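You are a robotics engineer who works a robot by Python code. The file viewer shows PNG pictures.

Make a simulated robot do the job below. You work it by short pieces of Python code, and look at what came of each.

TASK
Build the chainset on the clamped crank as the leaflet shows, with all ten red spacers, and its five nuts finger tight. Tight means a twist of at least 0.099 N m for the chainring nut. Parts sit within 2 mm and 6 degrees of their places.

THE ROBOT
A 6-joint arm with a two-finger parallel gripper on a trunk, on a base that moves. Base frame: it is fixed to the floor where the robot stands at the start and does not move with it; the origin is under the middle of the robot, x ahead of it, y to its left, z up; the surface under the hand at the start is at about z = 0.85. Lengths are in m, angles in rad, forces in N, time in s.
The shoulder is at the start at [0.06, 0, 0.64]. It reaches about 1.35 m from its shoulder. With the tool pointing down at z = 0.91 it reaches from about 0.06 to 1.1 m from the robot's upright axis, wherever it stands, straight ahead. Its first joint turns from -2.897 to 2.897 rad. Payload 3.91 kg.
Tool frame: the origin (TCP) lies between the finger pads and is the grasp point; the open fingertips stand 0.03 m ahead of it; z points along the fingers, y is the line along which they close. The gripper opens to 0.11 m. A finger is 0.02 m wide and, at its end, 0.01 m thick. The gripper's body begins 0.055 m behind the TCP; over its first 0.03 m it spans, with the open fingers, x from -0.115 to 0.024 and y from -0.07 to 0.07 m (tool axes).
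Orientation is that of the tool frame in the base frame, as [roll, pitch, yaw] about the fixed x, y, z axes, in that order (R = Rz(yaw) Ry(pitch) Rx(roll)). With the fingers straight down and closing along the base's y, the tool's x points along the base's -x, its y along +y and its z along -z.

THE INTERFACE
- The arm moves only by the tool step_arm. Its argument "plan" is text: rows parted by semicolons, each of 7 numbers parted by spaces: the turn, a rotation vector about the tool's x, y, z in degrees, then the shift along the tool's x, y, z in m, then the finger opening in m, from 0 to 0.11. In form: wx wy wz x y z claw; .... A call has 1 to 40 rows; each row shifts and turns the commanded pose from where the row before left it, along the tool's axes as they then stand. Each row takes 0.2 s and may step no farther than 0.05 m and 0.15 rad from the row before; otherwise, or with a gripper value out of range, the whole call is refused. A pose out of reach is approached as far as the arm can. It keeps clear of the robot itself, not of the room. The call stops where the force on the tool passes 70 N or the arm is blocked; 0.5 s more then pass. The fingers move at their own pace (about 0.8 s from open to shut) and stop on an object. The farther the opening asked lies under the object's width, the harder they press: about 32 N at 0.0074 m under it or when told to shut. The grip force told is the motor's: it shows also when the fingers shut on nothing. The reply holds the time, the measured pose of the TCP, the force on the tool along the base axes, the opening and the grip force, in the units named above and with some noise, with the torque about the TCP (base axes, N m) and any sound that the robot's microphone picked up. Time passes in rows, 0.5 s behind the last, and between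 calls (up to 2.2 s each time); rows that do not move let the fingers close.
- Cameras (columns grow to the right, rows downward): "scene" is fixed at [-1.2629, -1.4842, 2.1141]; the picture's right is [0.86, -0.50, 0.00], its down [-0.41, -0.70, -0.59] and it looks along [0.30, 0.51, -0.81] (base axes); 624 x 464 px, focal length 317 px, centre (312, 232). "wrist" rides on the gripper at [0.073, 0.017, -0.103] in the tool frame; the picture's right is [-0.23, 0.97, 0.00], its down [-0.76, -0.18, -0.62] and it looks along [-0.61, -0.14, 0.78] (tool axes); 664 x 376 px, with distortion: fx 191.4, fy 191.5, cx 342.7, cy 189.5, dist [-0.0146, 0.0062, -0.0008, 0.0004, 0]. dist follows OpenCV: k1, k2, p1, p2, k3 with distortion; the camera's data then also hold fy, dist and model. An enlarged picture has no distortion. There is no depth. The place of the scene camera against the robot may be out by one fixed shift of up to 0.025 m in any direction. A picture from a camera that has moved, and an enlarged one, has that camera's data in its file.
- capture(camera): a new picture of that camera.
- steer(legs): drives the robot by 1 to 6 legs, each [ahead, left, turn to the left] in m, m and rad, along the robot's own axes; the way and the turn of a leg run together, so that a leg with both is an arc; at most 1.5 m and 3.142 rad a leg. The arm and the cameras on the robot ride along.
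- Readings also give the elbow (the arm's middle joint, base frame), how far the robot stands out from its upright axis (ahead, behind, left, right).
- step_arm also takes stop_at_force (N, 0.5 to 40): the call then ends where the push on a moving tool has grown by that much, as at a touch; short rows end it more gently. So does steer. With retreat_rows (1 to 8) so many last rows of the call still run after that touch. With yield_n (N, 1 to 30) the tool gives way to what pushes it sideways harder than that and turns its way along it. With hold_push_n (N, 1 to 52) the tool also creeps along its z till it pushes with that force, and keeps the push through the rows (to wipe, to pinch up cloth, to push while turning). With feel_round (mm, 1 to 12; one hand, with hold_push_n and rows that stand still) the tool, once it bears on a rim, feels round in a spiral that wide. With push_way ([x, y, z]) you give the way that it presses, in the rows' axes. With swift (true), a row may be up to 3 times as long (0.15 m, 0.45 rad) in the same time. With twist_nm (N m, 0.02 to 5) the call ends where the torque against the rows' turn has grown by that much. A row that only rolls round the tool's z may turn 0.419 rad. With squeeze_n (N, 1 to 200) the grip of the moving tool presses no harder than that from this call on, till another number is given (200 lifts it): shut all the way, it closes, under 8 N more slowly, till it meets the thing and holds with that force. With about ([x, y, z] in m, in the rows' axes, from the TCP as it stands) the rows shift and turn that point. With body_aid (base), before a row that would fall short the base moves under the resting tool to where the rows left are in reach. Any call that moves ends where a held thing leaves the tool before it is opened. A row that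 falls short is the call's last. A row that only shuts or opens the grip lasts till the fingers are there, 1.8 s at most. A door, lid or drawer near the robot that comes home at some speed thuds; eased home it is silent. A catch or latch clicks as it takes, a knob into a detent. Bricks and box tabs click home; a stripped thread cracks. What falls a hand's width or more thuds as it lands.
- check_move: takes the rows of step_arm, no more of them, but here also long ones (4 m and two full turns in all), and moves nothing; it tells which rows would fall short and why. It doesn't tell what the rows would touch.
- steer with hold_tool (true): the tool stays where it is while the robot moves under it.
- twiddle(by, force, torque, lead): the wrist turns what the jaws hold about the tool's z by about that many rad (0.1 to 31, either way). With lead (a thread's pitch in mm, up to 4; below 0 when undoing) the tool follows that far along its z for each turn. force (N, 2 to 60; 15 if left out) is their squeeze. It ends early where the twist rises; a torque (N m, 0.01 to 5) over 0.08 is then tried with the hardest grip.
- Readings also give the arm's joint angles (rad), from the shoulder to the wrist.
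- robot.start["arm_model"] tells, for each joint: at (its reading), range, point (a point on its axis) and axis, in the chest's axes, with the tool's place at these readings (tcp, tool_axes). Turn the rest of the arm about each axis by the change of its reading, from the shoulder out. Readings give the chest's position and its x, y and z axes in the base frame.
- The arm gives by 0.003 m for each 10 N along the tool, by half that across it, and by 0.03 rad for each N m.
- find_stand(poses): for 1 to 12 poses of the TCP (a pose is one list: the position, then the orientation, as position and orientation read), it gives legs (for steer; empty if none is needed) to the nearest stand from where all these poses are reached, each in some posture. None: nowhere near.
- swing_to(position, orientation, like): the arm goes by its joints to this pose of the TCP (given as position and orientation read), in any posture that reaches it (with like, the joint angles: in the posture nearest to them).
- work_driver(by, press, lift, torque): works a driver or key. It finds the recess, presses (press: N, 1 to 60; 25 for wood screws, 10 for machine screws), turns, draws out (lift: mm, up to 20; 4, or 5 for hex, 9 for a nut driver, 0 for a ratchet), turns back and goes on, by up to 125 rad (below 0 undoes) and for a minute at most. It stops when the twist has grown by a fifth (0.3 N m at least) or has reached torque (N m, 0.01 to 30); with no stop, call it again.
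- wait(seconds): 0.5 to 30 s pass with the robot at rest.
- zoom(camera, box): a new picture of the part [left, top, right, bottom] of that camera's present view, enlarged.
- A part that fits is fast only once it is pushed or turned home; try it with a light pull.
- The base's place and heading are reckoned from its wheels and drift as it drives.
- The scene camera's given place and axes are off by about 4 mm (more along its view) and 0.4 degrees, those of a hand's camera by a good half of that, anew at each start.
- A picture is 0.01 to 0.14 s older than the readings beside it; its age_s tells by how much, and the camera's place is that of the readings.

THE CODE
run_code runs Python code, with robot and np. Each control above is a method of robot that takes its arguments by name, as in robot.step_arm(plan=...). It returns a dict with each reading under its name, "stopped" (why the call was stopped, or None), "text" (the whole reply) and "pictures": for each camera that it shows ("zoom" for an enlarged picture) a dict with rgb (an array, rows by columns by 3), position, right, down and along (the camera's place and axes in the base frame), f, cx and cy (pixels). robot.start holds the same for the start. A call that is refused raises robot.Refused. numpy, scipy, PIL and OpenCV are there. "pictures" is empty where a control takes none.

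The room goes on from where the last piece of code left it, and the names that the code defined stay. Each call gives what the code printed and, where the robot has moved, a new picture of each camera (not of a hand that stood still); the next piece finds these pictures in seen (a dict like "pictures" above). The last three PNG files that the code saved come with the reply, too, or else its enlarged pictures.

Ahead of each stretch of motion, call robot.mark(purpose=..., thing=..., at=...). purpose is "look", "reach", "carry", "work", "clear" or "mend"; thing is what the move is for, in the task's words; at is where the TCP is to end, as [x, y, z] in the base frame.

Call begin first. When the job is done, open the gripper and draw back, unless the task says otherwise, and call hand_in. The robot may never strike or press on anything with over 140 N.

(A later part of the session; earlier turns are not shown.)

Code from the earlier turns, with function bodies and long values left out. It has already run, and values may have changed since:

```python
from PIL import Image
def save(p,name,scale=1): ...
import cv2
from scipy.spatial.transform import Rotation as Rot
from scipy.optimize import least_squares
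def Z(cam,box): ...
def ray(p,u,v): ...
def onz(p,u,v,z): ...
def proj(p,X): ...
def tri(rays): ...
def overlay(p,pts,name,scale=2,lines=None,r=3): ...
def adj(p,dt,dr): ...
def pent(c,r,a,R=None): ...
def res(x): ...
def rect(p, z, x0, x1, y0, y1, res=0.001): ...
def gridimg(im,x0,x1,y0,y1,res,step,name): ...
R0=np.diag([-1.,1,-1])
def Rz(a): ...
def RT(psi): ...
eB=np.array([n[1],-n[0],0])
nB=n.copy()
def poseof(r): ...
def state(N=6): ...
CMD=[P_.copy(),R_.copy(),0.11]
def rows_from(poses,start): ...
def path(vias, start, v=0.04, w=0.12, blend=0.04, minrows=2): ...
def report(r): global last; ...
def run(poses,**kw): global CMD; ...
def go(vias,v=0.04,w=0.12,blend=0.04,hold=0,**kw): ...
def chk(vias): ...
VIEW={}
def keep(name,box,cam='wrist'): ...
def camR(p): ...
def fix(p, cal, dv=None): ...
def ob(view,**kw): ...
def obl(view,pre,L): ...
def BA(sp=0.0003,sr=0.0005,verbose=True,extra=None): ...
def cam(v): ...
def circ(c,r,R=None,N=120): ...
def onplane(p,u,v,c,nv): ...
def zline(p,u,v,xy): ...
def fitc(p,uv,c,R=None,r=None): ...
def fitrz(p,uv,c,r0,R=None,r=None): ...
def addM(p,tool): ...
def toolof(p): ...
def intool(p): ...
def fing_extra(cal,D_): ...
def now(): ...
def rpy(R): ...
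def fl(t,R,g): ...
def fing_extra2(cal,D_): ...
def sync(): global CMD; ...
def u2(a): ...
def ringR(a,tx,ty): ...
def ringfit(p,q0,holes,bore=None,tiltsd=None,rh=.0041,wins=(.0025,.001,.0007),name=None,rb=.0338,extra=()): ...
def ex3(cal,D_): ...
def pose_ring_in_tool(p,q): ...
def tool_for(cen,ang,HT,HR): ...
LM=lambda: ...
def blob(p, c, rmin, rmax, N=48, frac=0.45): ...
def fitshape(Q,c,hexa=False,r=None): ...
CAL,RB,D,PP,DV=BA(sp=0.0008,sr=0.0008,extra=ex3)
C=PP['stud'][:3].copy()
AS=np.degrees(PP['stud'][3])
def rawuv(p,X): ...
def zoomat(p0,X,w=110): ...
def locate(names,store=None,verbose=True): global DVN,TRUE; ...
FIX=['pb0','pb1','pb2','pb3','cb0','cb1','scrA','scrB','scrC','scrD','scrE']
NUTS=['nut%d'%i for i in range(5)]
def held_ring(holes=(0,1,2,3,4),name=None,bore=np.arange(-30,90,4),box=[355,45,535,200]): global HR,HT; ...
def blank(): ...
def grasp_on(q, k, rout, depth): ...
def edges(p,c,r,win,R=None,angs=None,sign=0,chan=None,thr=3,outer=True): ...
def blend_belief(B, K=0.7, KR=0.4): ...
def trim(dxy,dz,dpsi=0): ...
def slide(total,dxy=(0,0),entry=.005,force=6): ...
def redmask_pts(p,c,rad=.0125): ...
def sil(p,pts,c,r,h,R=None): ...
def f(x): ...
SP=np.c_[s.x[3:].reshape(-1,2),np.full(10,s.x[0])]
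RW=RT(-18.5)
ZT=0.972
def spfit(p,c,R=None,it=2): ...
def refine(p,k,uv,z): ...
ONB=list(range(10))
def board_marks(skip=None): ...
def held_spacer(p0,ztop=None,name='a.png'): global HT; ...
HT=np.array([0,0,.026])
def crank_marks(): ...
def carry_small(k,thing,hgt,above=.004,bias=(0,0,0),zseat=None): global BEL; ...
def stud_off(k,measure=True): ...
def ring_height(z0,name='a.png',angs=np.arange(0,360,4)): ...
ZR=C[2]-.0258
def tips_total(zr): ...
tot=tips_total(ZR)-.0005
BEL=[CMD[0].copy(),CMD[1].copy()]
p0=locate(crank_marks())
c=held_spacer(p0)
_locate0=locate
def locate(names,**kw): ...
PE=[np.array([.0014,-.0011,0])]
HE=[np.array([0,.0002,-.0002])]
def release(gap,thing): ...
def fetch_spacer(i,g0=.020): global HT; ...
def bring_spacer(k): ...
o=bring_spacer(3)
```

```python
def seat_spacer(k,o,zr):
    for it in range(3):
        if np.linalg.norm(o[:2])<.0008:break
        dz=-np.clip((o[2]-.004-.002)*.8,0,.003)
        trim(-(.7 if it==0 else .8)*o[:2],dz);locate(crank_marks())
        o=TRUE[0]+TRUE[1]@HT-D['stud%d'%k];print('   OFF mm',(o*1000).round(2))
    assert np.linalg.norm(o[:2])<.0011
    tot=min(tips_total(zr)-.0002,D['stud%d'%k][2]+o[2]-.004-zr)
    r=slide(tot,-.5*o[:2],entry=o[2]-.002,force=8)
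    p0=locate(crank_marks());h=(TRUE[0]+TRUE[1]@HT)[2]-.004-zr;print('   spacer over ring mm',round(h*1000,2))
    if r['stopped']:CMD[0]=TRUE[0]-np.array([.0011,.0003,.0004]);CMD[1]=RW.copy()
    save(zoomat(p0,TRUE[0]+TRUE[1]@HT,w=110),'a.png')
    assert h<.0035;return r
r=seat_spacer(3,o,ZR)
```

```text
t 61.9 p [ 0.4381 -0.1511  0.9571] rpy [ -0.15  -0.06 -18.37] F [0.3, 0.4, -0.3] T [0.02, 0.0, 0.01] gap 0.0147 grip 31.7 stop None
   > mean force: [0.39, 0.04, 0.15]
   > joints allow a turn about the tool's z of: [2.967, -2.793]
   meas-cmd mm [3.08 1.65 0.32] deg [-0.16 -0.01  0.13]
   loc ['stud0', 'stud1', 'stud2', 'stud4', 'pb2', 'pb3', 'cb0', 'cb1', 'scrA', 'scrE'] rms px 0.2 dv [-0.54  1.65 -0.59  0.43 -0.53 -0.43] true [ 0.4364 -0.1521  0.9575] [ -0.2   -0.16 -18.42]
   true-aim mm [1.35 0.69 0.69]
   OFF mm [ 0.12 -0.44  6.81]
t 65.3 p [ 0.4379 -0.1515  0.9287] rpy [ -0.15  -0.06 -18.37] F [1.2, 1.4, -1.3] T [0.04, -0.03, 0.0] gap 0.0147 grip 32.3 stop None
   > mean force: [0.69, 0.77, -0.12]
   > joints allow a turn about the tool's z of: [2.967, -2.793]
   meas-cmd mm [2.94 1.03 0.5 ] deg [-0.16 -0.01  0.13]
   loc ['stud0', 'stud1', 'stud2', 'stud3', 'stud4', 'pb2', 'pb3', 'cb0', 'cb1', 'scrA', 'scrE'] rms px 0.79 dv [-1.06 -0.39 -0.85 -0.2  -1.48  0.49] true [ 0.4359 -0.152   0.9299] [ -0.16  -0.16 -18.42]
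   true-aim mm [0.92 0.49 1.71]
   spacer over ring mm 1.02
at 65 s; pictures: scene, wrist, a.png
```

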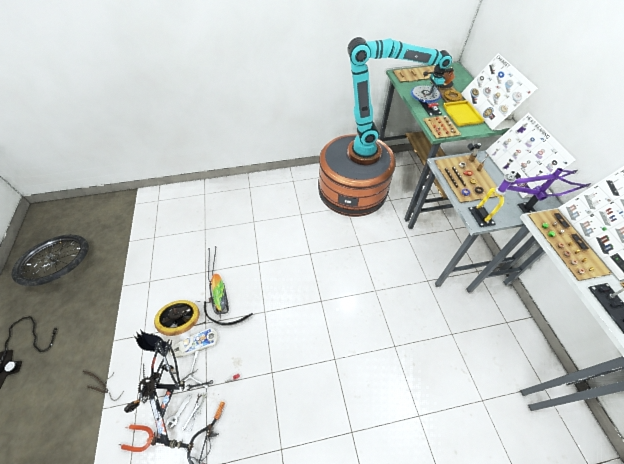

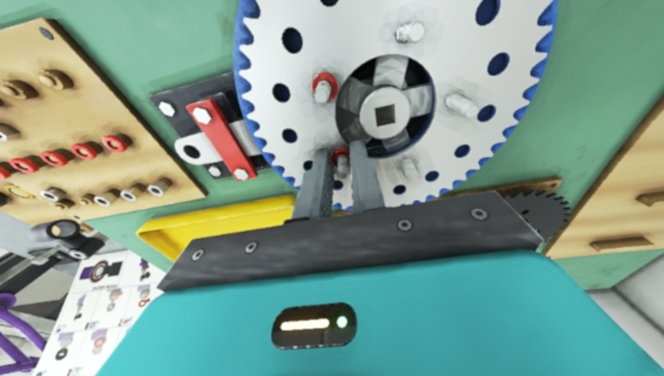

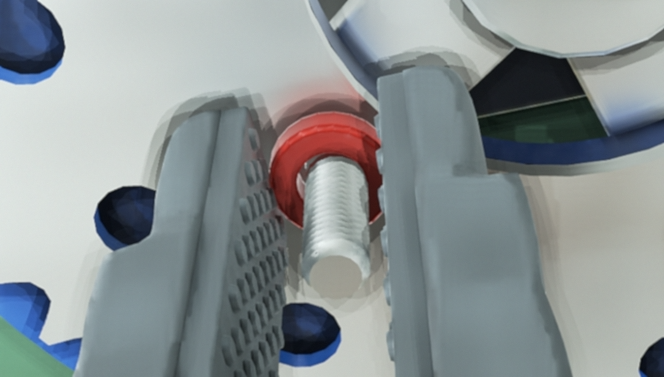

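```python
HE.append(np.array([.0014,.0005,.0004]))
r=release(.020,'red spacer');fetch_spacer(2);o=bring_spacer(1);r=seat_spacer(1,o,ZR)
```

```text
t 66.1 p [ 0.4372 -0.1524  0.9302] rpy [ -0.15  -0.06 -18.37] F [0.8, 0.8, 0.1] T [0.02, -0.01, 0.0] gap 0.0196 grip 0.1 stop None
   > mean force: [0.99, 0.63, -0.04]
   > joints allow a turn about the tool's z of: [2.967, -2.793]
   meas-cmd mm [2.24 0.13 2.  ] deg [-0.16 -0.01  0.13]
t 69.4 p [ 0.2588 -0.3874  0.8966] rpy [  0.03  -0.11 -18.02] F [0.7, 0.9, -0.4] T [0.03, 0.02, 0.01] gap 0.0241 grip 0.1 stop None
   > mean force: [-0.55, -0.32, -0.08]
   > joints allow a turn about the tool's z of: [3.665, -2.094]
   meas-cmd mm [ 2.07 -0.59  2.  ] deg [-0.   -0.12  0.48]
   loc ['pb2', 'cb0', 'scrE', 'sp4', 'sp5', 'sp7'] rms px 0.52 dv [-0.41 -0.46  0.01  0.69 -0.12 -2.  ] true [ 0.2587 -0.3881  0.8956] [ -0.03  -0.17 -18.03]
   true-aim mm [ 1.96 -1.25  1.04]
   grasp error mm [ 0.61 -0.84  0.64]
t 70.0 p [ 0.2599 -0.3864  0.8964] rpy [  0.03  -0.06 -18.02] F [-1.1, -0.3, -0.1] T [-0.05, 0.0, 0.01] gap 0.0149 grip 32.2 stop None
   > mean force: [-0.22, -0.03, -0.06]
   > joints allow a turn about the tool's z of: [3.665, -2.094]
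   meas-cmd mm [3.17 0.41 1.8 ] deg [ 0.01 -0.07  0.48]
   loc ['pb2', 'cb0', 'scrE', 'sp4', 'sp5', 'sp6', 'sp9'] rms px 0.59 dv [-0.32 -0.87 -1.11  0.5  -0.01  0.14] true [ 0.2592 -0.3873  0.8956] [ -0.04  -0.1  -18.05]
   true-aim mm [ 2.51 -0.45  1.03]
   in hand [ 0.84 -0.17 26.83] fit 0.56
t 73.5 p [ 0.3903 -0.0851  0.9597] rpy [  0.03  -0.06 -18.02] F [-0.3, 0.6, 0.6] T [-0.02, -0.01, 0.0] gap 0.0149 grip 31.7 stop None
   > mean force: [0.55, -0.24, 0.09]
   > joints allow a turn about the tool's z of: [2.793, -2.967]
   meas-cmd mm [1.02 1.29 1.23] deg [ 0.01 -0.07  0.48]
   loc ['stud0', 'stud1', 'stud2', 'pb2', 'pb3', 'cb0', 'cb1', 'scrE'] rms px 0.6 dv [-0.05 -0.06  0.28 -0.55 -0.06  0.32] true [ 0.3893 -0.086   0.9596] [ -0.01  -0.07 -18.01]
   true-aim mm [0.03 0.35 1.11]
   in hand [ 0.66 -0.09 26.83] fit 0.44
   OFF mm [-0.88 -0.43  8.91]
t 74.4 p [ 0.3908 -0.0851  0.9564] rpy [  0.03  -0.06 -18.02] F [0.1, 0.1, 0.4] T [0.03, 0.0, 0.03] gap 0.0149 grip 32.1 stop None
   > mean force: [-0.03, 0.07, -0.38]
   > joints allow a turn about the tool's z of: [2.793, -2.967]
   meas-cmd mm [0.9  0.99 0.25] deg [ 0.01 -0.07  0.48]
   loc ['stud0', 'stud2', 'pb2', 'pb3', 'cb0', 'cb1', 'scrE'] rms px 0.29 dv [-0.47 -0.52 -0.11  0.16 -0.85 -0.12] true [ 0.3903 -0.0856  0.9566] [ -0.05  -0.09 -18.02]
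   true-aim mm [0.37 0.5  0.46]
   OFF mm [ 0.08 -0.    5.94]
t 77.6 p [ 0.3914 -0.0857  0.9289] rpy [ -0.03  -0.17 -17.91] F [-1.2, 0.2, 0.7] T [0.01, 0.01, -0.01] gap 0.0149 grip 32.2 stop None
   > mean force: [-0.16, -0.12, 0.69]
   > joints allow a turn about the tool's z of: [2.793, -2.967]
   meas-cmd mm [1.54 0.39 0.51] deg [-0.09 -0.15  0.59]
   loc ['stud1', 'stud2', 'pb2', 'pb3', 'cb0', 'cb1', 'scrE'] rms px 0.36 dv [-0.65 -0.57  0.54 -0.63 -1.35  0.55] true [ 0.391  -0.0858  0.9287] [ -0.06  -0.05 -18.02]
   true-aim mm [1.16 0.25 0.32]
   spacer over ring mm -0.14
at 78 s; pictures: scene, wrist, b.png, a.png
```

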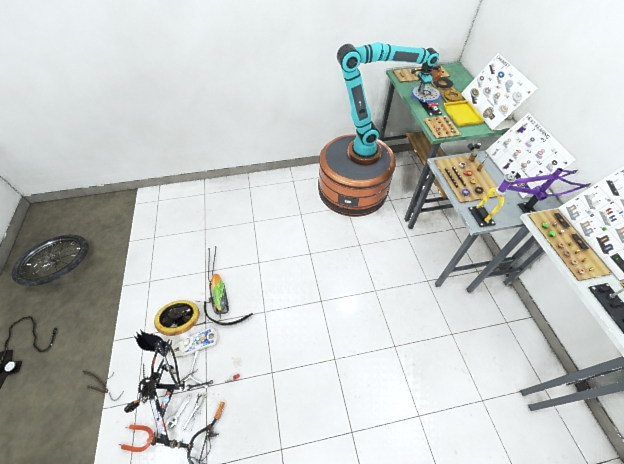

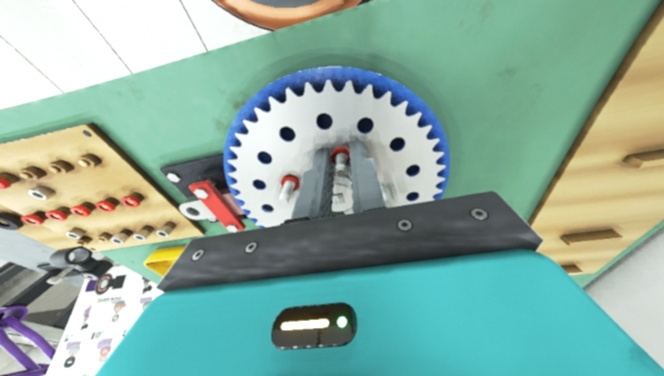

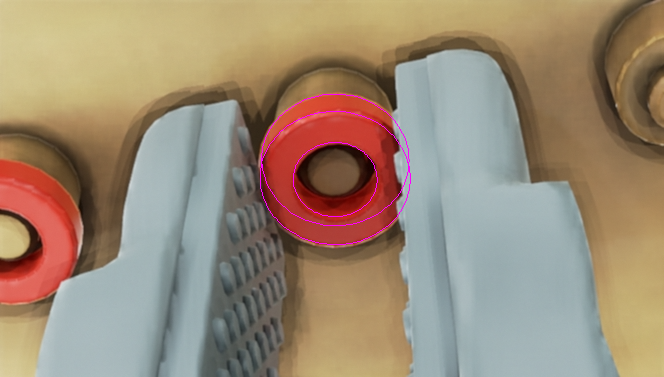

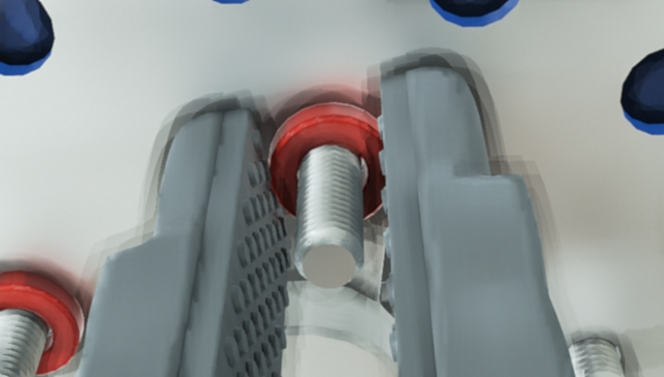

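```python
HE.append(np.array([.002,.001,.0004]))
r=release(.020,'red spacer');fetch_spacer(3);o=bring_spacer(4);r=seat_spacer(4,o,ZR)
```

```text
t 78.4 p [ 0.3915 -0.0852  0.929 ] rpy [ -0.03   0.   -17.97] F [-0.8, -0.8, 0.0] T [-0.01, -0.02, -0.01] gap 0.0199 grip 0.1 stop None
   > mean force: [-0.04, -0.14, 0.26]
   > joints allow a turn about the tool's z of: [2.793, -2.967]
   meas-cmd mm [1.64 0.89 0.61] deg [-0.03  0.01  0.53]
t 82.1 p [ 0.2501 -0.4213  0.8955] rpy [  0.02   0.11 -18.2 ] F [0.0, -0.1, -0.4] T [-0.02, 0.02, 0.03] gap 0.0228 grip 0.0 stop None
   > mean force: [-0.05, -0.12, -0.37]
   > joints allow a turn about the tool's z of: [3.84, -2.094]
   meas-cmd mm [ 5.09 -0.71  1.11] deg [0.06 0.1  0.3 ]
   loc ['pb2', 'pb3', 'scrE', 'sp5', 'sp6', 'sp8'] rms px 0.7 dv [-0.25  0.35 -1.08  0.57 -0.35  0.6 ] true [ 0.249  -0.4224  0.895 ] [  0.01   0.07 -18.21]
   true-aim mm [ 4.01 -1.76  0.63]
   grasp error mm [ 2.46 -1.07  0.02]
t 83.4 p [ 0.2478 -0.4225  0.8944] rpy [ -0.03  -0.23 -18.2 ] F [-0.8, -0.4, -0.1] T [-0.01, 0.03, -0.01] gap 0.0147 grip 32.2 stop None
   > mean force: [0.08, -0.33, 0.06]
   > joints allow a turn about the tool's z of: [3.84, -2.094]
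   meas-cmd mm [ 4.76 -1.91  0.01] deg [-0.1  -0.21  0.3 ]
   loc ['pb2', 'pb3', 'scrE', 'sp5', 'sp7'] rms px 0.75 dv [ 0.6   0.93 -0.58  0.44 -1.13  0.5 ] true [ 0.2474 -0.4223  0.8947] [ -0.01  -0.14 -18.19]
   true-aim mm [ 4.31 -1.69  0.32]
   in hand [ 0.73 -0.32 25.9 ] fit 0.5
t 87.4 p [ 0.4682 -0.1125  0.9571] rpy [ -0.09  -0.23 -18.2 ] F [0.1, -0.1, -0.2] T [-0.01, 0.02, 0.03] gap 0.0147 grip 31.8 stop None
   > mean force: [0.02, -0.17, -0.19]
   > joints allow a turn about the tool's z of: [2.967, -2.967]
   meas-cmd mm [ 1.49 -0.28  0.  ] deg [-0.16 -0.19  0.3 ]
   loc ['stud0', 'stud1', 'stud2', 'stud3', 'stud4', 'pb2', 'pb3', 'cb0', 'cb1', 'scrA', 'scrE'] rms px 0.31 dv [-0.03 -0.76 -0.48 -0.05  0.95  0.59] true [ 0.4672 -0.1125  0.957 ] [ -0.06  -0.24 -18.27]
   true-aim mm [ 0.49 -0.28 -0.05]
   in hand [ 0.56 -0.06 25.9 ] fit 0.5
   OFF mm [-0.39 -1.02  7.31]
t 88.4 p [ 0.4699 -0.1112  0.9558] rpy [ -0.09  -0.23 -18.2 ] F [0.2, 0.7, -0.4] T [-0.02, -0.02, 0.0] gap 0.0147 grip 32.1 stop None
   > mean force: [0.02, 0.02, 0.16]
   > joints allow a turn about the tool's z of: [2.967, -2.967]
   meas-cmd mm [ 2.92  0.31 -0.25] deg [-0.16 -0.19  0.3 ]
   loc ['stud0', 'stud1', 'stud2', 'stud3', 'stud4', 'pb2', 'pb3', 'cb0', 'cb1', 'scrA', 'scrE'] rms px 0.35 dv [ 0.62 -0.38 -1.11 -1.63  0.11  0.25] true [ 0.4684 -0.1121  0.956 ] [ -0.04  -0.18 -18.26]
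   true-aim mm [ 1.46 -0.55 -0.01]
   OFF mm [ 0.82 -0.56  6.3 ]
t 89.3 p [ 0.4695 -0.1098  0.9564] rpy [ -0.09  -0.23 -18.2 ] F [0.6, 0.3, 0.9] T [-0.04, 0.0, -0.01] gap 0.0147 grip 32.3 stop None
   > mean force: [0.41, 0.06, 0.38]
   > joints allow a turn about the tool's z of: [2.967, -2.967]
   meas-cmd mm [3.18 1.26 0.59] deg [-0.16 -0.19  0.3 ]
   loc ['stud0', 'stud1', 'stud2', 'stud3', 'pb2', 'pb3', 'cb0', 'cb1', 'scrA', 'scrE'] rms px 0.3 dv [-0.02 -0.03 -0.07  0.22 -0.09  0.22] true [ 0.4674 -0.1107  0.9562] [ -0.07  -0.22 -18.26]
   true-aim mm [1.04 0.39 0.42]
   OFF mm [-0.24  0.81  6.5 ]
t 90.2 p [ 0.4695 -0.111   0.9552] rpy [ -0.09  -0.23 -18.2 ] F [0.1, -0.8, 0.7] T [-0.01, 0.0, -0.01] gap 0.0147 grip 32.1 stop None
   > mean force: [-0.05, 0.15, 0.02]
   > joints allow a turn about the tool's z of: [2.967, -2.967]
   meas-cmd mm [ 2.99  0.71 -0.21] deg [-0.16 -0.19  0.3 ]
   loc ['stud0', 'stud1', 'stud2', 'stud3', 'pb2', 'pb3', 'cb0', 'cb1', 'scrA', 'scrE'] rms px 0.29 dv [ 0.15 -0.15  0.25 -0.06 -0.45  0.32] true [ 0.4683 -0.1109  0.9562] [ -0.05  -0.2  -18.26]
   true-aim mm [1.81 0.85 0.81]
   OFF mm [0.72 0.63 6.49]
t 93.4 p [ 0.4687 -0.112   0.9288] rpy [ -0.09  -0.23 -18.2 ] F [-0.7, -1.1, 3.1] T [-0.02, 0.0, -0.01] gap 0.0147 grip 31.6 stop None
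   > mean force: [-0.31, -1.07, 2.87]
   > joints allow a turn about the tool's z of: [2.967, -2.967]
   meas-cmd mm [2.54 0.03 1.39] deg [-0.16 -0.19  0.3 ]
   loc ['stud0', 'stud1', 'stud2', 'stud3', 'stud4', 'pb2', 'pb3', 'cb0', 'cb1', 'scrA'] rms px 0.34 dv [-0.66 -0.8   0.25 -0.39 -0.18 -0.85] true [ 0.468  -0.1117  0.929 ] [ -0.06  -0.18 -18.25]
   true-aim mm [1.83 0.32 1.59]
   spacer over ring mm 1.08
at 93 s; pictures: scene, wrist, b.png, a.png
```

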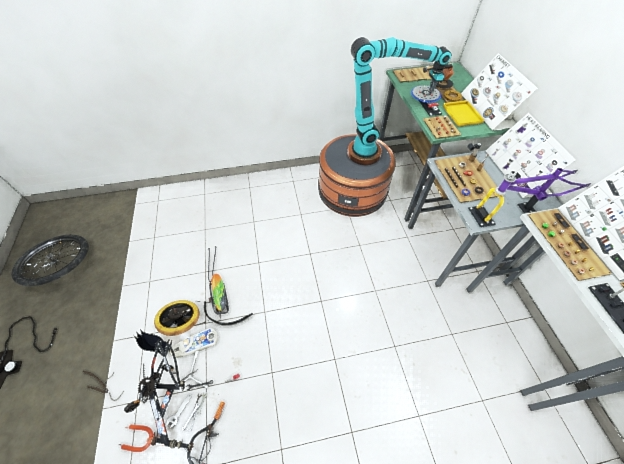

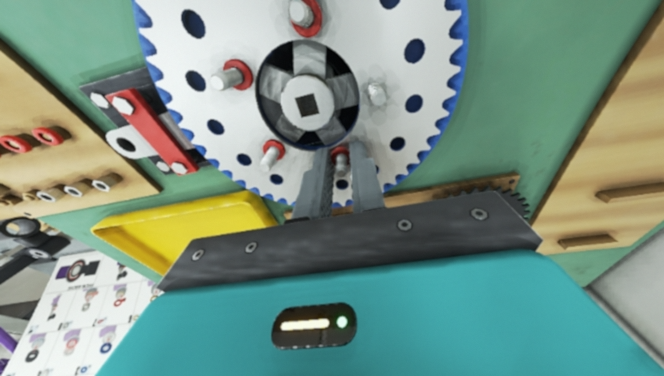

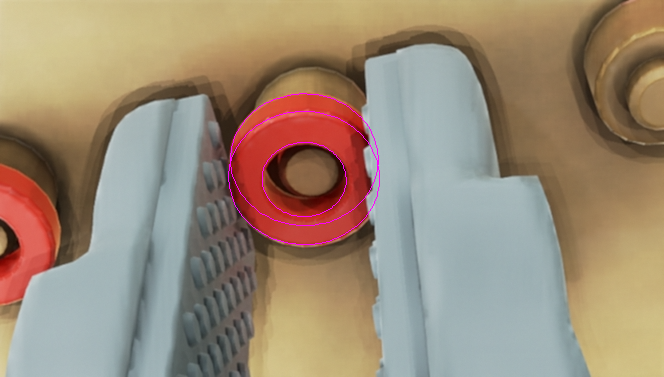

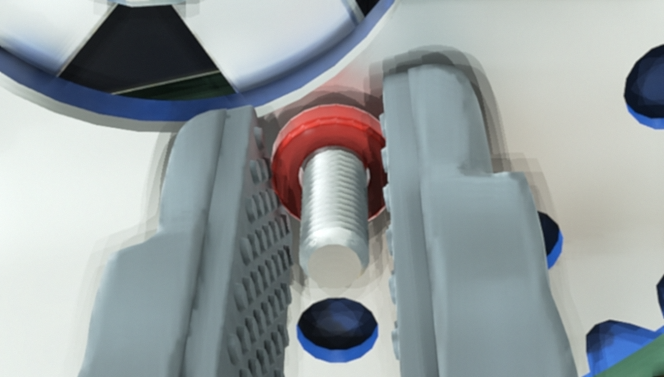

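```python
CMD[0]=CMD[0]+np.array([.0012,.0003,.0005]);CMD[1]=Rot.from_rotvec(np.radians([-.06,-.12,.27])).as_matrix()@CMD[1]
PE[:]=[np.array([.0007,-.0008,0])]*2;HE[:]=[np.array([-.0002,.0002,0])]*2
def seat_spacer(k,o,zr):
    for it in range(2):
        if np.linalg.norm(o[:2])<.00115:break
        dz=-np.clip((o[2]-.004-.002)*.8,0,.003)
        trim(-.6*o[:2],dz);locate(crank_marks())
        o=TRUE[0]+TRUE[1]@HT-D['stud%d'%k];print('   OFF mm',(o*1000).round(2))
    assert np.linalg.norm(o[:2])<.0013
    tot=min(tips_total(zr)-.0008,D['stud%d'%k][2]+o[2]-.004-zr)
    r=slide(tot,-.5*o[:2],entry=o[2]-.002,force=8)
    p0=locate(crank_marks());h=(TRUE[0]+TRUE[1]@HT)[2]-.004-zr;print('   spacer over ring mm',round(h*1000,2))
    if r['stopped']:CMD[0]=TRUE[0].copy();CMD[1]=RW.copy()
    save(zoomat(p0,TRUE[0]+TRUE[1]@HT,w=110),'a.png')
    assert h<.0035;return r
r=release(.020,'red spacer');fetch_spacer(4);o=bring_spacer(0);r=seat_spacer(0,o,ZR)
```

```text
t 94.0 p [ 0.4689 -0.1104  0.9285] rpy [ -0.03  -0.11 -18.2 ] F [0.4, 0.5, 3.2] T [0.06, -0.01, 0.0] gap 0.0199 grip 0.0 stop None
   > mean force: [-0.46, -0.4, 3.31]
   > joints allow a turn about the tool's z of: [2.967, -2.967]
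   meas-cmd mm [1.54 1.33 0.59] deg [-0.01  0.02  0.03]
t 98.1 p [ 0.2368 -0.4555  0.8952] rpy [ -0.03   0.29 -18.37] F [0.1, 0.5, 0.3] T [0.01, 0.03, -0.02] gap 0.0231 grip 0.0 stop None
   > mean force: [-0.32, 0.15, -0.07]
   > joints allow a turn about the tool's z of: [3.84, -2.094]
   meas-cmd mm [ 2.28 -1.08  0.2 ] deg [0.06 0.28 0.13]
   loc ['pb2', 'pb3', 'scrE', 'sp5', 'sp6', 'sp7', 'sp9'] rms px 0.73 dv [-0.03 -0.32 -0.72  0.73 -0.63  0.61] true [ 0.236  -0.4549  0.8958] [  0.08   0.26 -18.43]
   true-aim mm [ 1.49 -0.51  0.82]
   grasp error mm [0.79 0.29 0.82]
t 98.7 p [ 0.2369 -0.4559  0.8951] rpy [  0.15   0.4  -18.43] F [0.1, 0.4, -0.2] T [0.03, -0.01, 0.0] gap 0.0147 grip 31.9 stop None
   > mean force: [-0.25, -0.15, -0.12]
   > joints allow a turn about the tool's z of: [3.84, -2.094]
   meas-cmd mm [ 2.38 -1.48  0.1 ] deg [0.27 0.33 0.07]
   loc ['pb2', 'pb3', 'scrE', 'sp5', 'sp6', 'sp7', 'sp8'] rms px 0.73 dv [-0.18 -0.33 -0.73  0.61 -0.76  0.41] true [ 0.236  -0.4554  0.8958] [  0.11   0.32 -18.44]
   true-aim mm [ 1.44 -0.96  0.82]
   in hand [ 0.34 -0.19 27.03] fit 0.47
t 102.8 p [ 0.4382 -0.0705  0.9595] rpy [ -0.03   0.29 -18.48] F [0.5, 0.4, 0.5] T [0.02, -0.02, 0.0] gap 0.0146 grip 32.2 stop None
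   > mean force: [0.07, -0.24, -0.25]
   > joints allow a turn about the tool's z of: [2.793, -3.142]
   meas-cmd mm [-0.12  0.03  0.62] deg [0.06 0.28 0.02]
   loc ['stud0', 'stud1', 'stud2', 'stud3', 'pb2', 'pb3', 'cb0', 'cb1', 'scrE'] rms px 0.28 dv [ 0.38 -0.09 -0.62 -0.81 -0.2   0.24] true [ 0.4379 -0.0708  0.9598] [  0.04   0.33 -18.49]
   true-aim mm [-0.4  -0.27  0.96]
   in hand [ 0.03  0.07 27.03] fit 0.47
   OFF mm [-0.05 -0.5   8.96]
t 106.6 p [ 0.4387 -0.0691  0.9292] rpy [ -0.26   0.06 -18.37] F [0.3, 0.1, 0.7] T [-0.01, -0.01, 0.02] gap 0.0146 grip 32.0 stop None
   > mean force: [0.33, -0.4, 0.3]
   > joints allow a turn about the tool's z of: [2.793, -3.142]
   meas-cmd mm [0.35 1.18 1.11] deg [-0.23  0.14  0.13]
   loc ['stud0', 'stud1', 'stud2', 'stud3', 'pb2', 'pb3', 'cb0', 'cb1', 'scrE'] rms px 0.46 dv [-0.29  0.74 -0.24 -1.13 -0.86  1.23] true [ 0.438  -0.0703  0.929 ] [ -0.18  -0.   -18.47]
   true-aim mm [-0.33 -0.04  0.93]
   spacer over ring mm -0.03
at 107 s; pictures: scene, wrist, b.png, a.png
```

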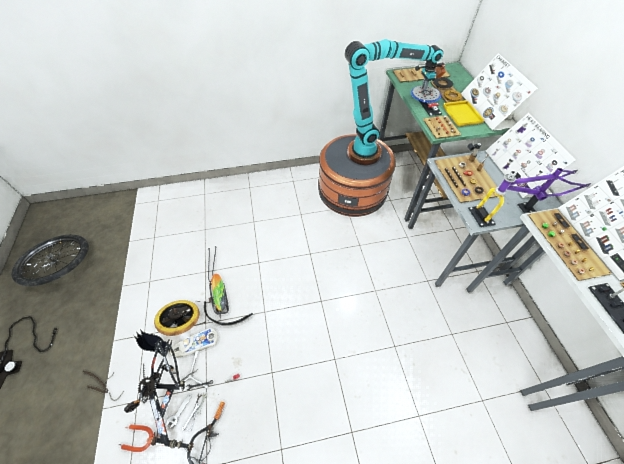

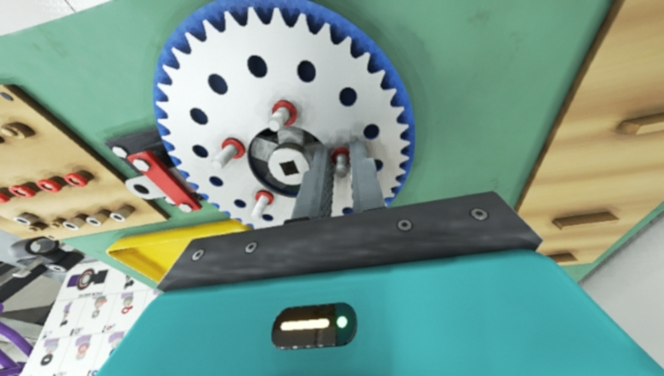

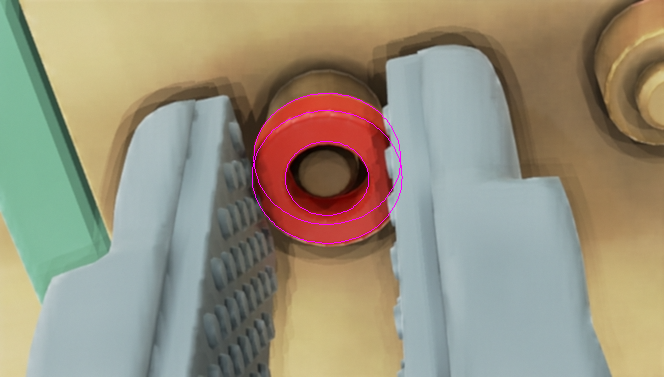

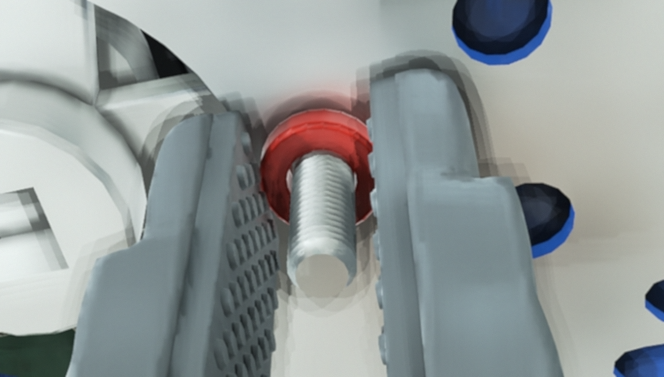

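```python
L=keep('Ls',[455,48,545,135],'scene');save(L,'a.png',2)
X,e=tri([ray(cam('A_gold'),805/2,659/2),ray(cam('S1'),1138/2,653/2)]);print(X,X@eB,X@nB,e)
for nm,v,r0 in[('black','W1',.074),('gold','W1',.064)]:
    p=cam(v);c=PP[nm][:3];img=np.asarray(p['rgb']).astype(float)
    rs=np.arange(r0-.012,r0+.004,.0002);a0=np.degrees(PP[nm][3])-72;an=a0+180+np.arange(-40,40,.25)
    P=np.array([[c+u2(a)*r for a in an] for r in rs[::-1]]);uv=proj(p,P).astype('float32')
    im=cv2.resize(cv2.remap(img.astype('uint8'),uv[...,0]-.5,uv[...,1]-.5,cv2.INTER_CUBIC),None,fx=3,fy=3);im[:,480]=(255,0,255);im[60]=(255,0,255)
    Image.fromarray(im).save('b.png' if nm=='black' else 'c.png')
```

```text
[ 0.6943 -0.1907  0.8548] 0.7186282721361335 0.04476474209055048 [np.float64(0.00035375549656994443), np.float64(0.0003537554965696479)]
at 107 s; pictures: a.png, b.png, c.png
```

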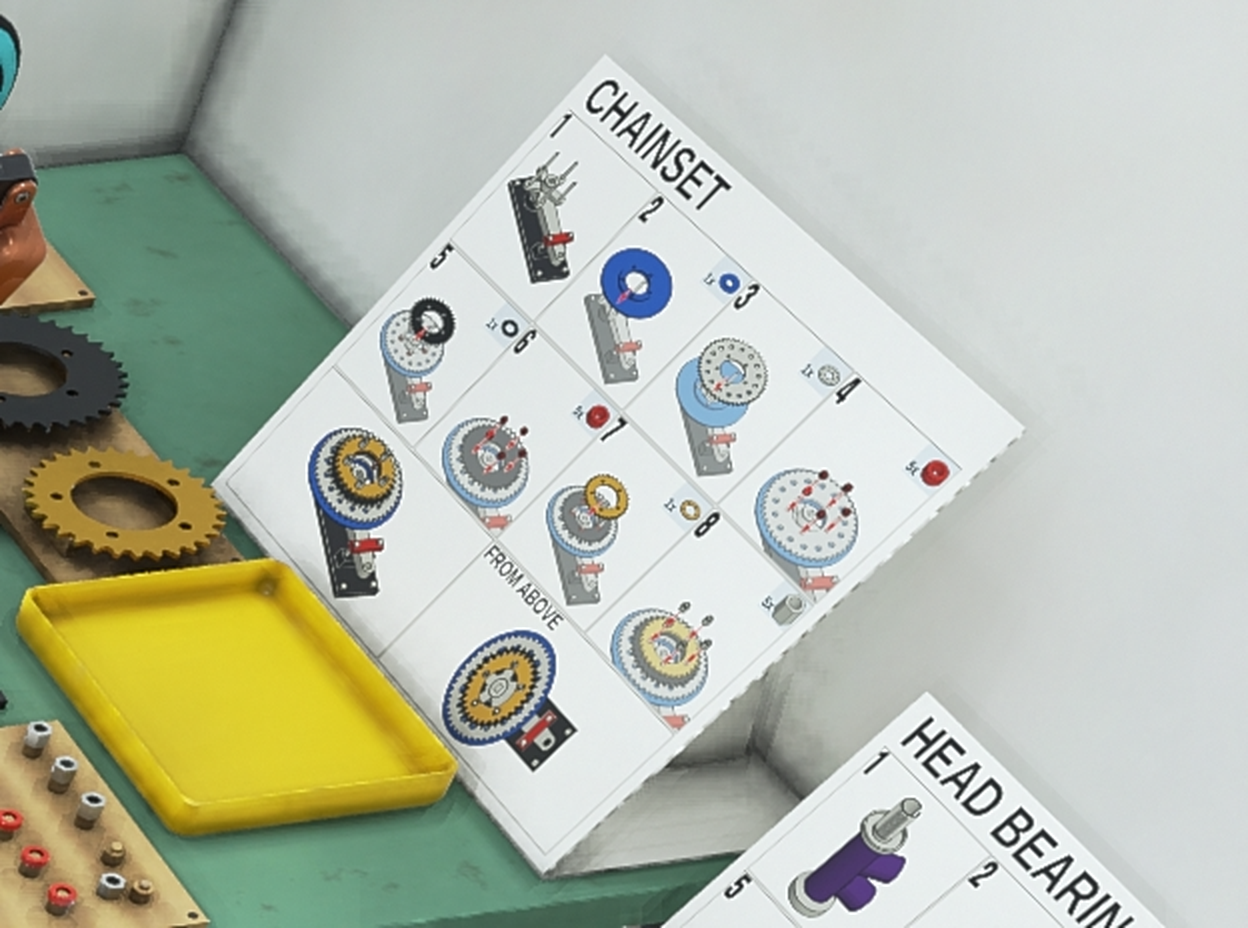

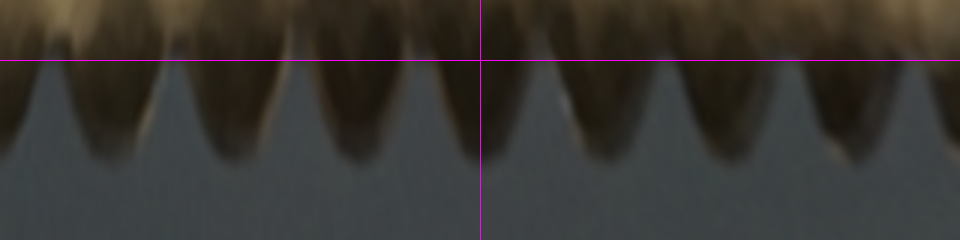

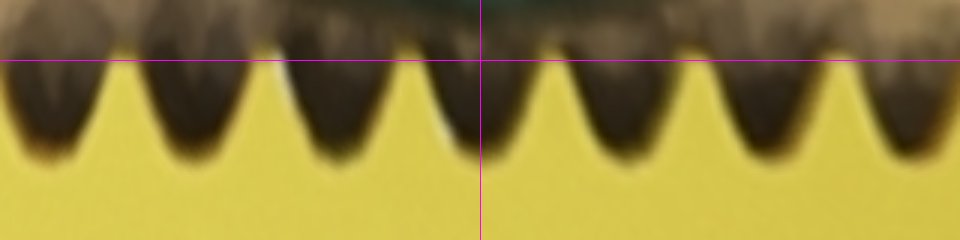

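```python
X=onplane(cam('Ls'),604/2,55/2,nB*.0448,nB);print('leaflet top',X,X@eB)
r=release(.020,'red spacer')
qK=PP['black'].copy();qK[4:]=0;gK,RK=grasp_on(qK,-1,.0742,.0046);print(gK,rpy(RK))
t,R=CMD[0].copy(),CMD[1].copy()
robot.mark(purpose='reach',thing='black chainring',at=gK.tolist())
r=go([(np.r_[t[:2],ZT+.005],R,.020),(np.r_[gK[:2],.96],RK,.054),(gK+[0,0,.014],RK,.054)],v=.035,blend=[.022,.03],hold=2)
p0=locate(['scrA','scrB','scrC'])
p=fix(zoomat(p0,qK[:3],w=180),CAL,DVN);q=ringfit(p,qK,[0,1,2,4],bore=np.arange(-30,130,4),name='a.png',tiltsd=.002)
save(keep('K_left',[100,20,360,230]),'b.png',2)
```

```text
leaflet top [ 0.8351 -0.2389  1.1137] 0.867449448771708
t 107.2 p [ 0.44   -0.0713  0.9287] rpy [ -0.26   0.06 -18.37] F [0.7, 0.4, -1.4] T [-0.02, 0.02, 0.02] gap 0.0201 grip 0.0 stop None
   > mean force: [-0.05, -0.18, 0.58]
   > joints allow a turn about the tool's z of: [2.793, -3.142]
   meas-cmd mm [ 1.65 -1.02  0.61] deg [-0.23  0.14  0.13]
[ 0.6333 -0.0921  0.8998] [  0.     0.   -22.09]
t 109.9 p [ 0.6351 -0.0927  0.9135] rpy [ -0.09   0.23 -22.15] F [-0.2, 0.5, 0.1] T [0.0, 0.0, 0.0] gap 0.0535 grip 0.1 stop None
   > mean force: [-0.17, -0.31, -0.11]
   > joints allow a turn about the tool's z of: [2.793, -3.142]
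   meas-cmd mm [ 1.77 -0.59 -0.26] deg [ 0.    0.25 -0.06]
   loc ['scrA', 'scrB'] rms px 0.13 dv [-0.8  -0.66  0.89 -0.04 -0.32  0.25] true [ 0.6336 -0.0928  0.913 ] [ -0.05   0.29 -22.2 ]
   true-aim mm [ 0.28 -0.65 -0.73]
   ring [ 0.6536 -0.0426  0.8741] [139.92  -0.03   0.16] rh,rb [ 4.18 33.96] med 0.34 n 128
at 110 s; pictures: scene, wrist, a.png, b.png
```

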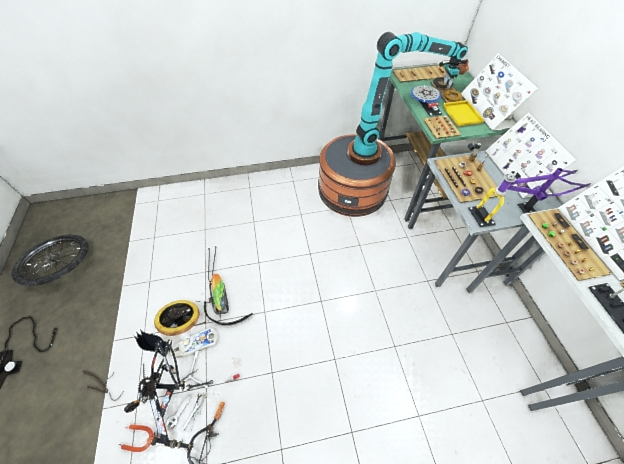

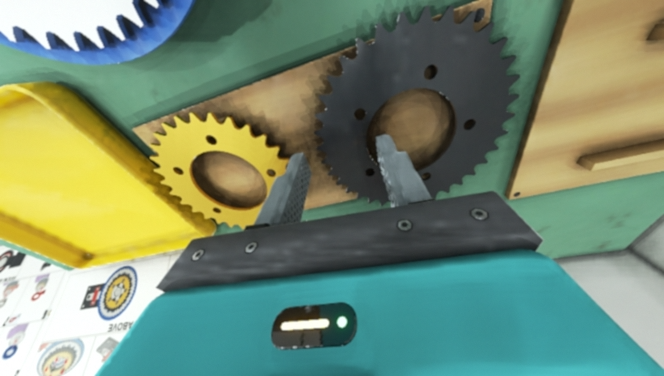

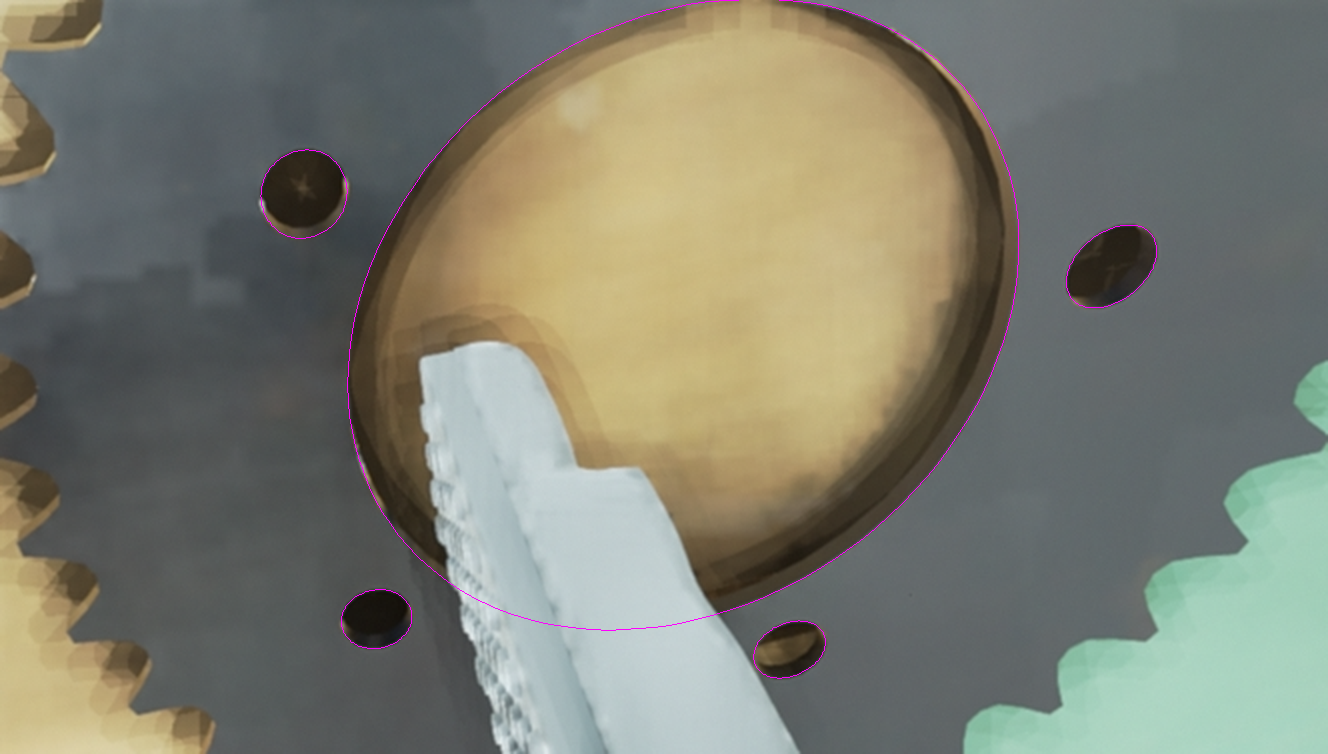

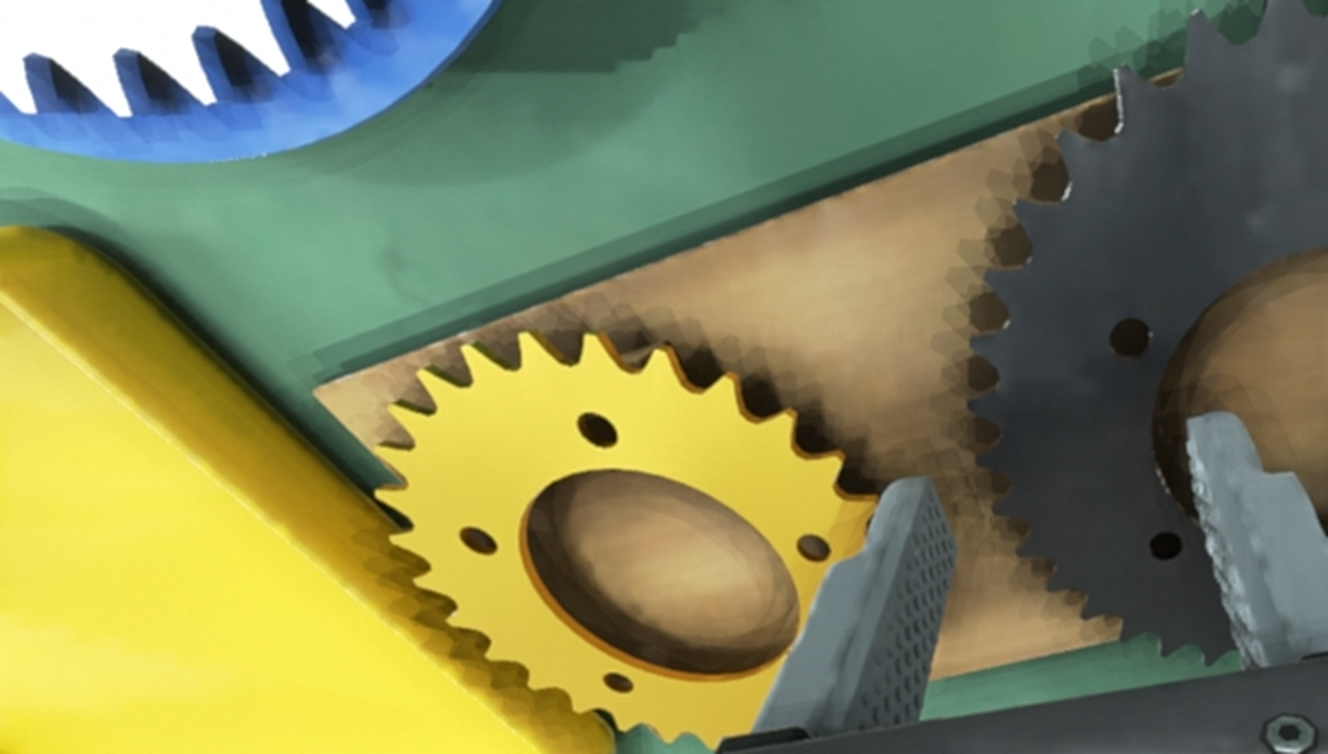

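```python
DV[tuple(VIEW['K_left']['position'].round(5))+tuple(VIEW['K_left']['right'].round(4))]=DVN.copy()
q[4:]=0;gK,RK=grasp_on(q,-1,.0742,.0044);g=gK-.5*(TRUE[0]-CMD[0])
r=run(path([(g,RK,.050)],CMD,v=.006)+[(g,RK,.050),(g,RK,0),(g,RK,0)])
locate(['scrA','scrB']);HT,HR=TRUE[1].T@(q[:3]-TRUE[0]),TRUE[1].T@ringR(*q[3:]);q,da=held_ring(name='a.png',bore=np.arange(-30,130,4),box=[335,45,535,200]);print(rpy(R0@HR@R0))
```

```text
t 111.8 p [ 0.6342 -0.0901  0.9011] rpy [ -0.09   0.06 -22.09] F [-0.9, 0.4, 1.2] T [-0.04, -0.07, 0.01] gap 0.0414 grip 32.1 stop None
   > mean force: [-0.24, -0.08, 0.15]
   > joints allow a turn about the tool's z of: [2.793, -3.142]
   meas-cmd mm [0.76 1.48 1.05] deg [-0.06  0.09 -0.01]
   loc ['scrA', 'scrB'] rms px 0.16 dv [-0.53 -0.25  1.01  0.04 -0.5   0.55] true [ 0.6343 -0.0911  0.9004] [ -0.14   0.14 -22.18]
   true-aim mm [0.83 0.49 0.33]
   ring [ 0.6538 -0.0421  0.8742] [139.99   0.07   0.01] rh,rb [ 4.14 33.92] med 0.42 n 192
   in hand [0.0003 0.0528 0.026 ] off mm [229.65  68.88 -49.59] deg -3.51
[ -0.22   0.04 162.17]
at 112 s; pictures: scene, wrist, a.png
```

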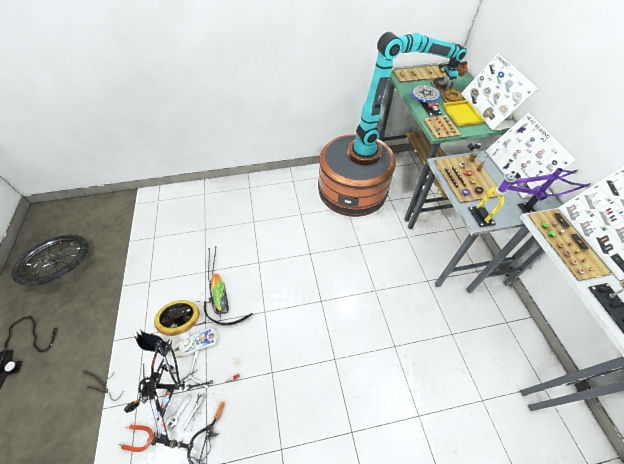

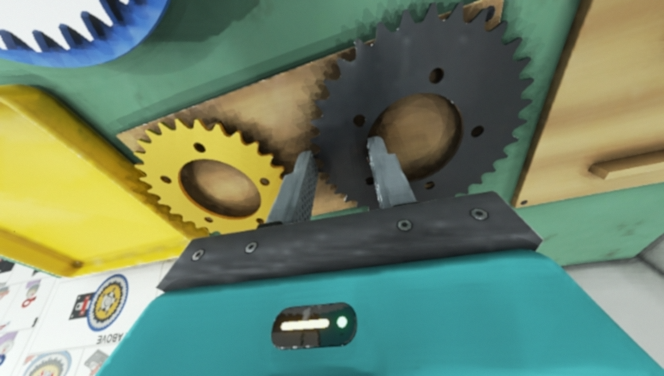

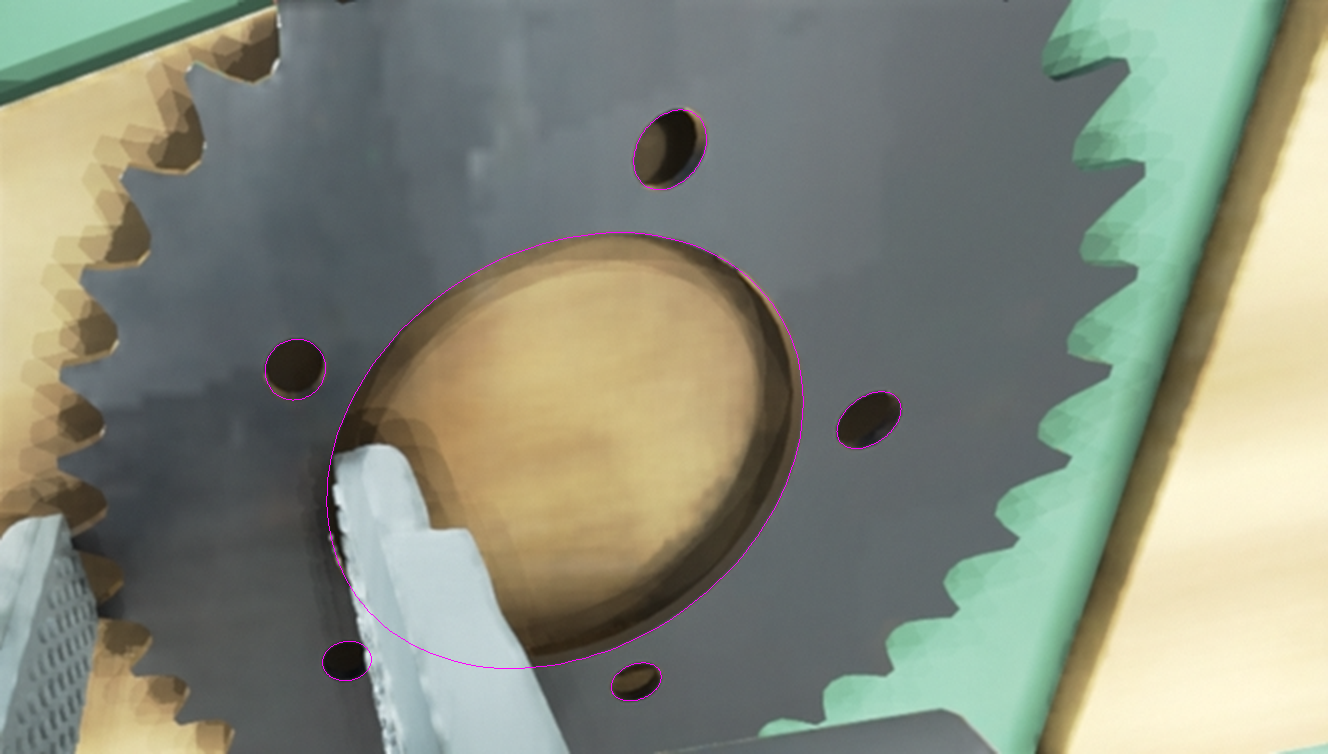

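```python
def carry_ring(thing,zdown,bias,box):
    global q,da
    t,R=CMD[0].copy(),CMD[1].copy()
    tH,RH=tool_for(C+[0,0,.0075],AS+72,HT,HR);tH=tH-np.array(bias);print(tH,rpy(RH))
    robot.mark(purpose='carry',thing=thing,at=(tH-[0,0,zdown]).tolist())
    r=go([(np.r_[t[:2],.985],R,0),(tH+[0,0,.022],RH,0),(tH,RH,0)],v=.03,blend=[.035,.018],hold=3)
    locate(FIX+NUTS+['sp%d'%i for i in ONB]);q,da=held_ring(name='a.png',bore=np.arange(-30,130,4),box=box)
carry_ring('black chainring',.027,[-.0005,-.0003,.0004],[335,45,535,200])
```

```text
[ 0.4081 -0.1607  0.9571] [ -0.2    0.1  -18.67]
t 115.3 p [ 0.4085 -0.1601  0.9596] rpy [ -0.32  -0.06 -18.83] F [0.5, 0.0, -1.0] T [-0.05, 0.04, -0.04] gap 0.0412 grip 32.4 stop None
   > mean force: [0.08, 0.08, -1.05]
   > joints allow a turn about the tool's z of: [2.967, -2.793]
   meas-cmd mm [0.35 0.64 2.48] deg [-0.16 -0.11 -0.16]
   loc ['pb2', 'pb3', 'cb0', 'cb1', 'scrA', 'scrD', 'scrE', 'nut1', 'nut2', 'sp5', 'sp6', 'sp7', 'sp8'] rms px 0.39 dv [-0.4   0.28 -0.65 -0.45 -0.26  0.65] true [ 0.4081 -0.1607  0.9581] [ -0.31  -0.01 -18.85]
   true-aim mm [-0.06  0.02  0.94]
   ring [ 0.4247 -0.1108  0.9319] [143.34  -0.1    0.12] rh,rb [ 4.24 33.98] med 0.85 n 192
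   in hand [0.0004 0.0527 0.0259] off mm [0.59 0.18 8.03] deg -0.17
at 115 s; pictures: scene, wrist, a.png
```

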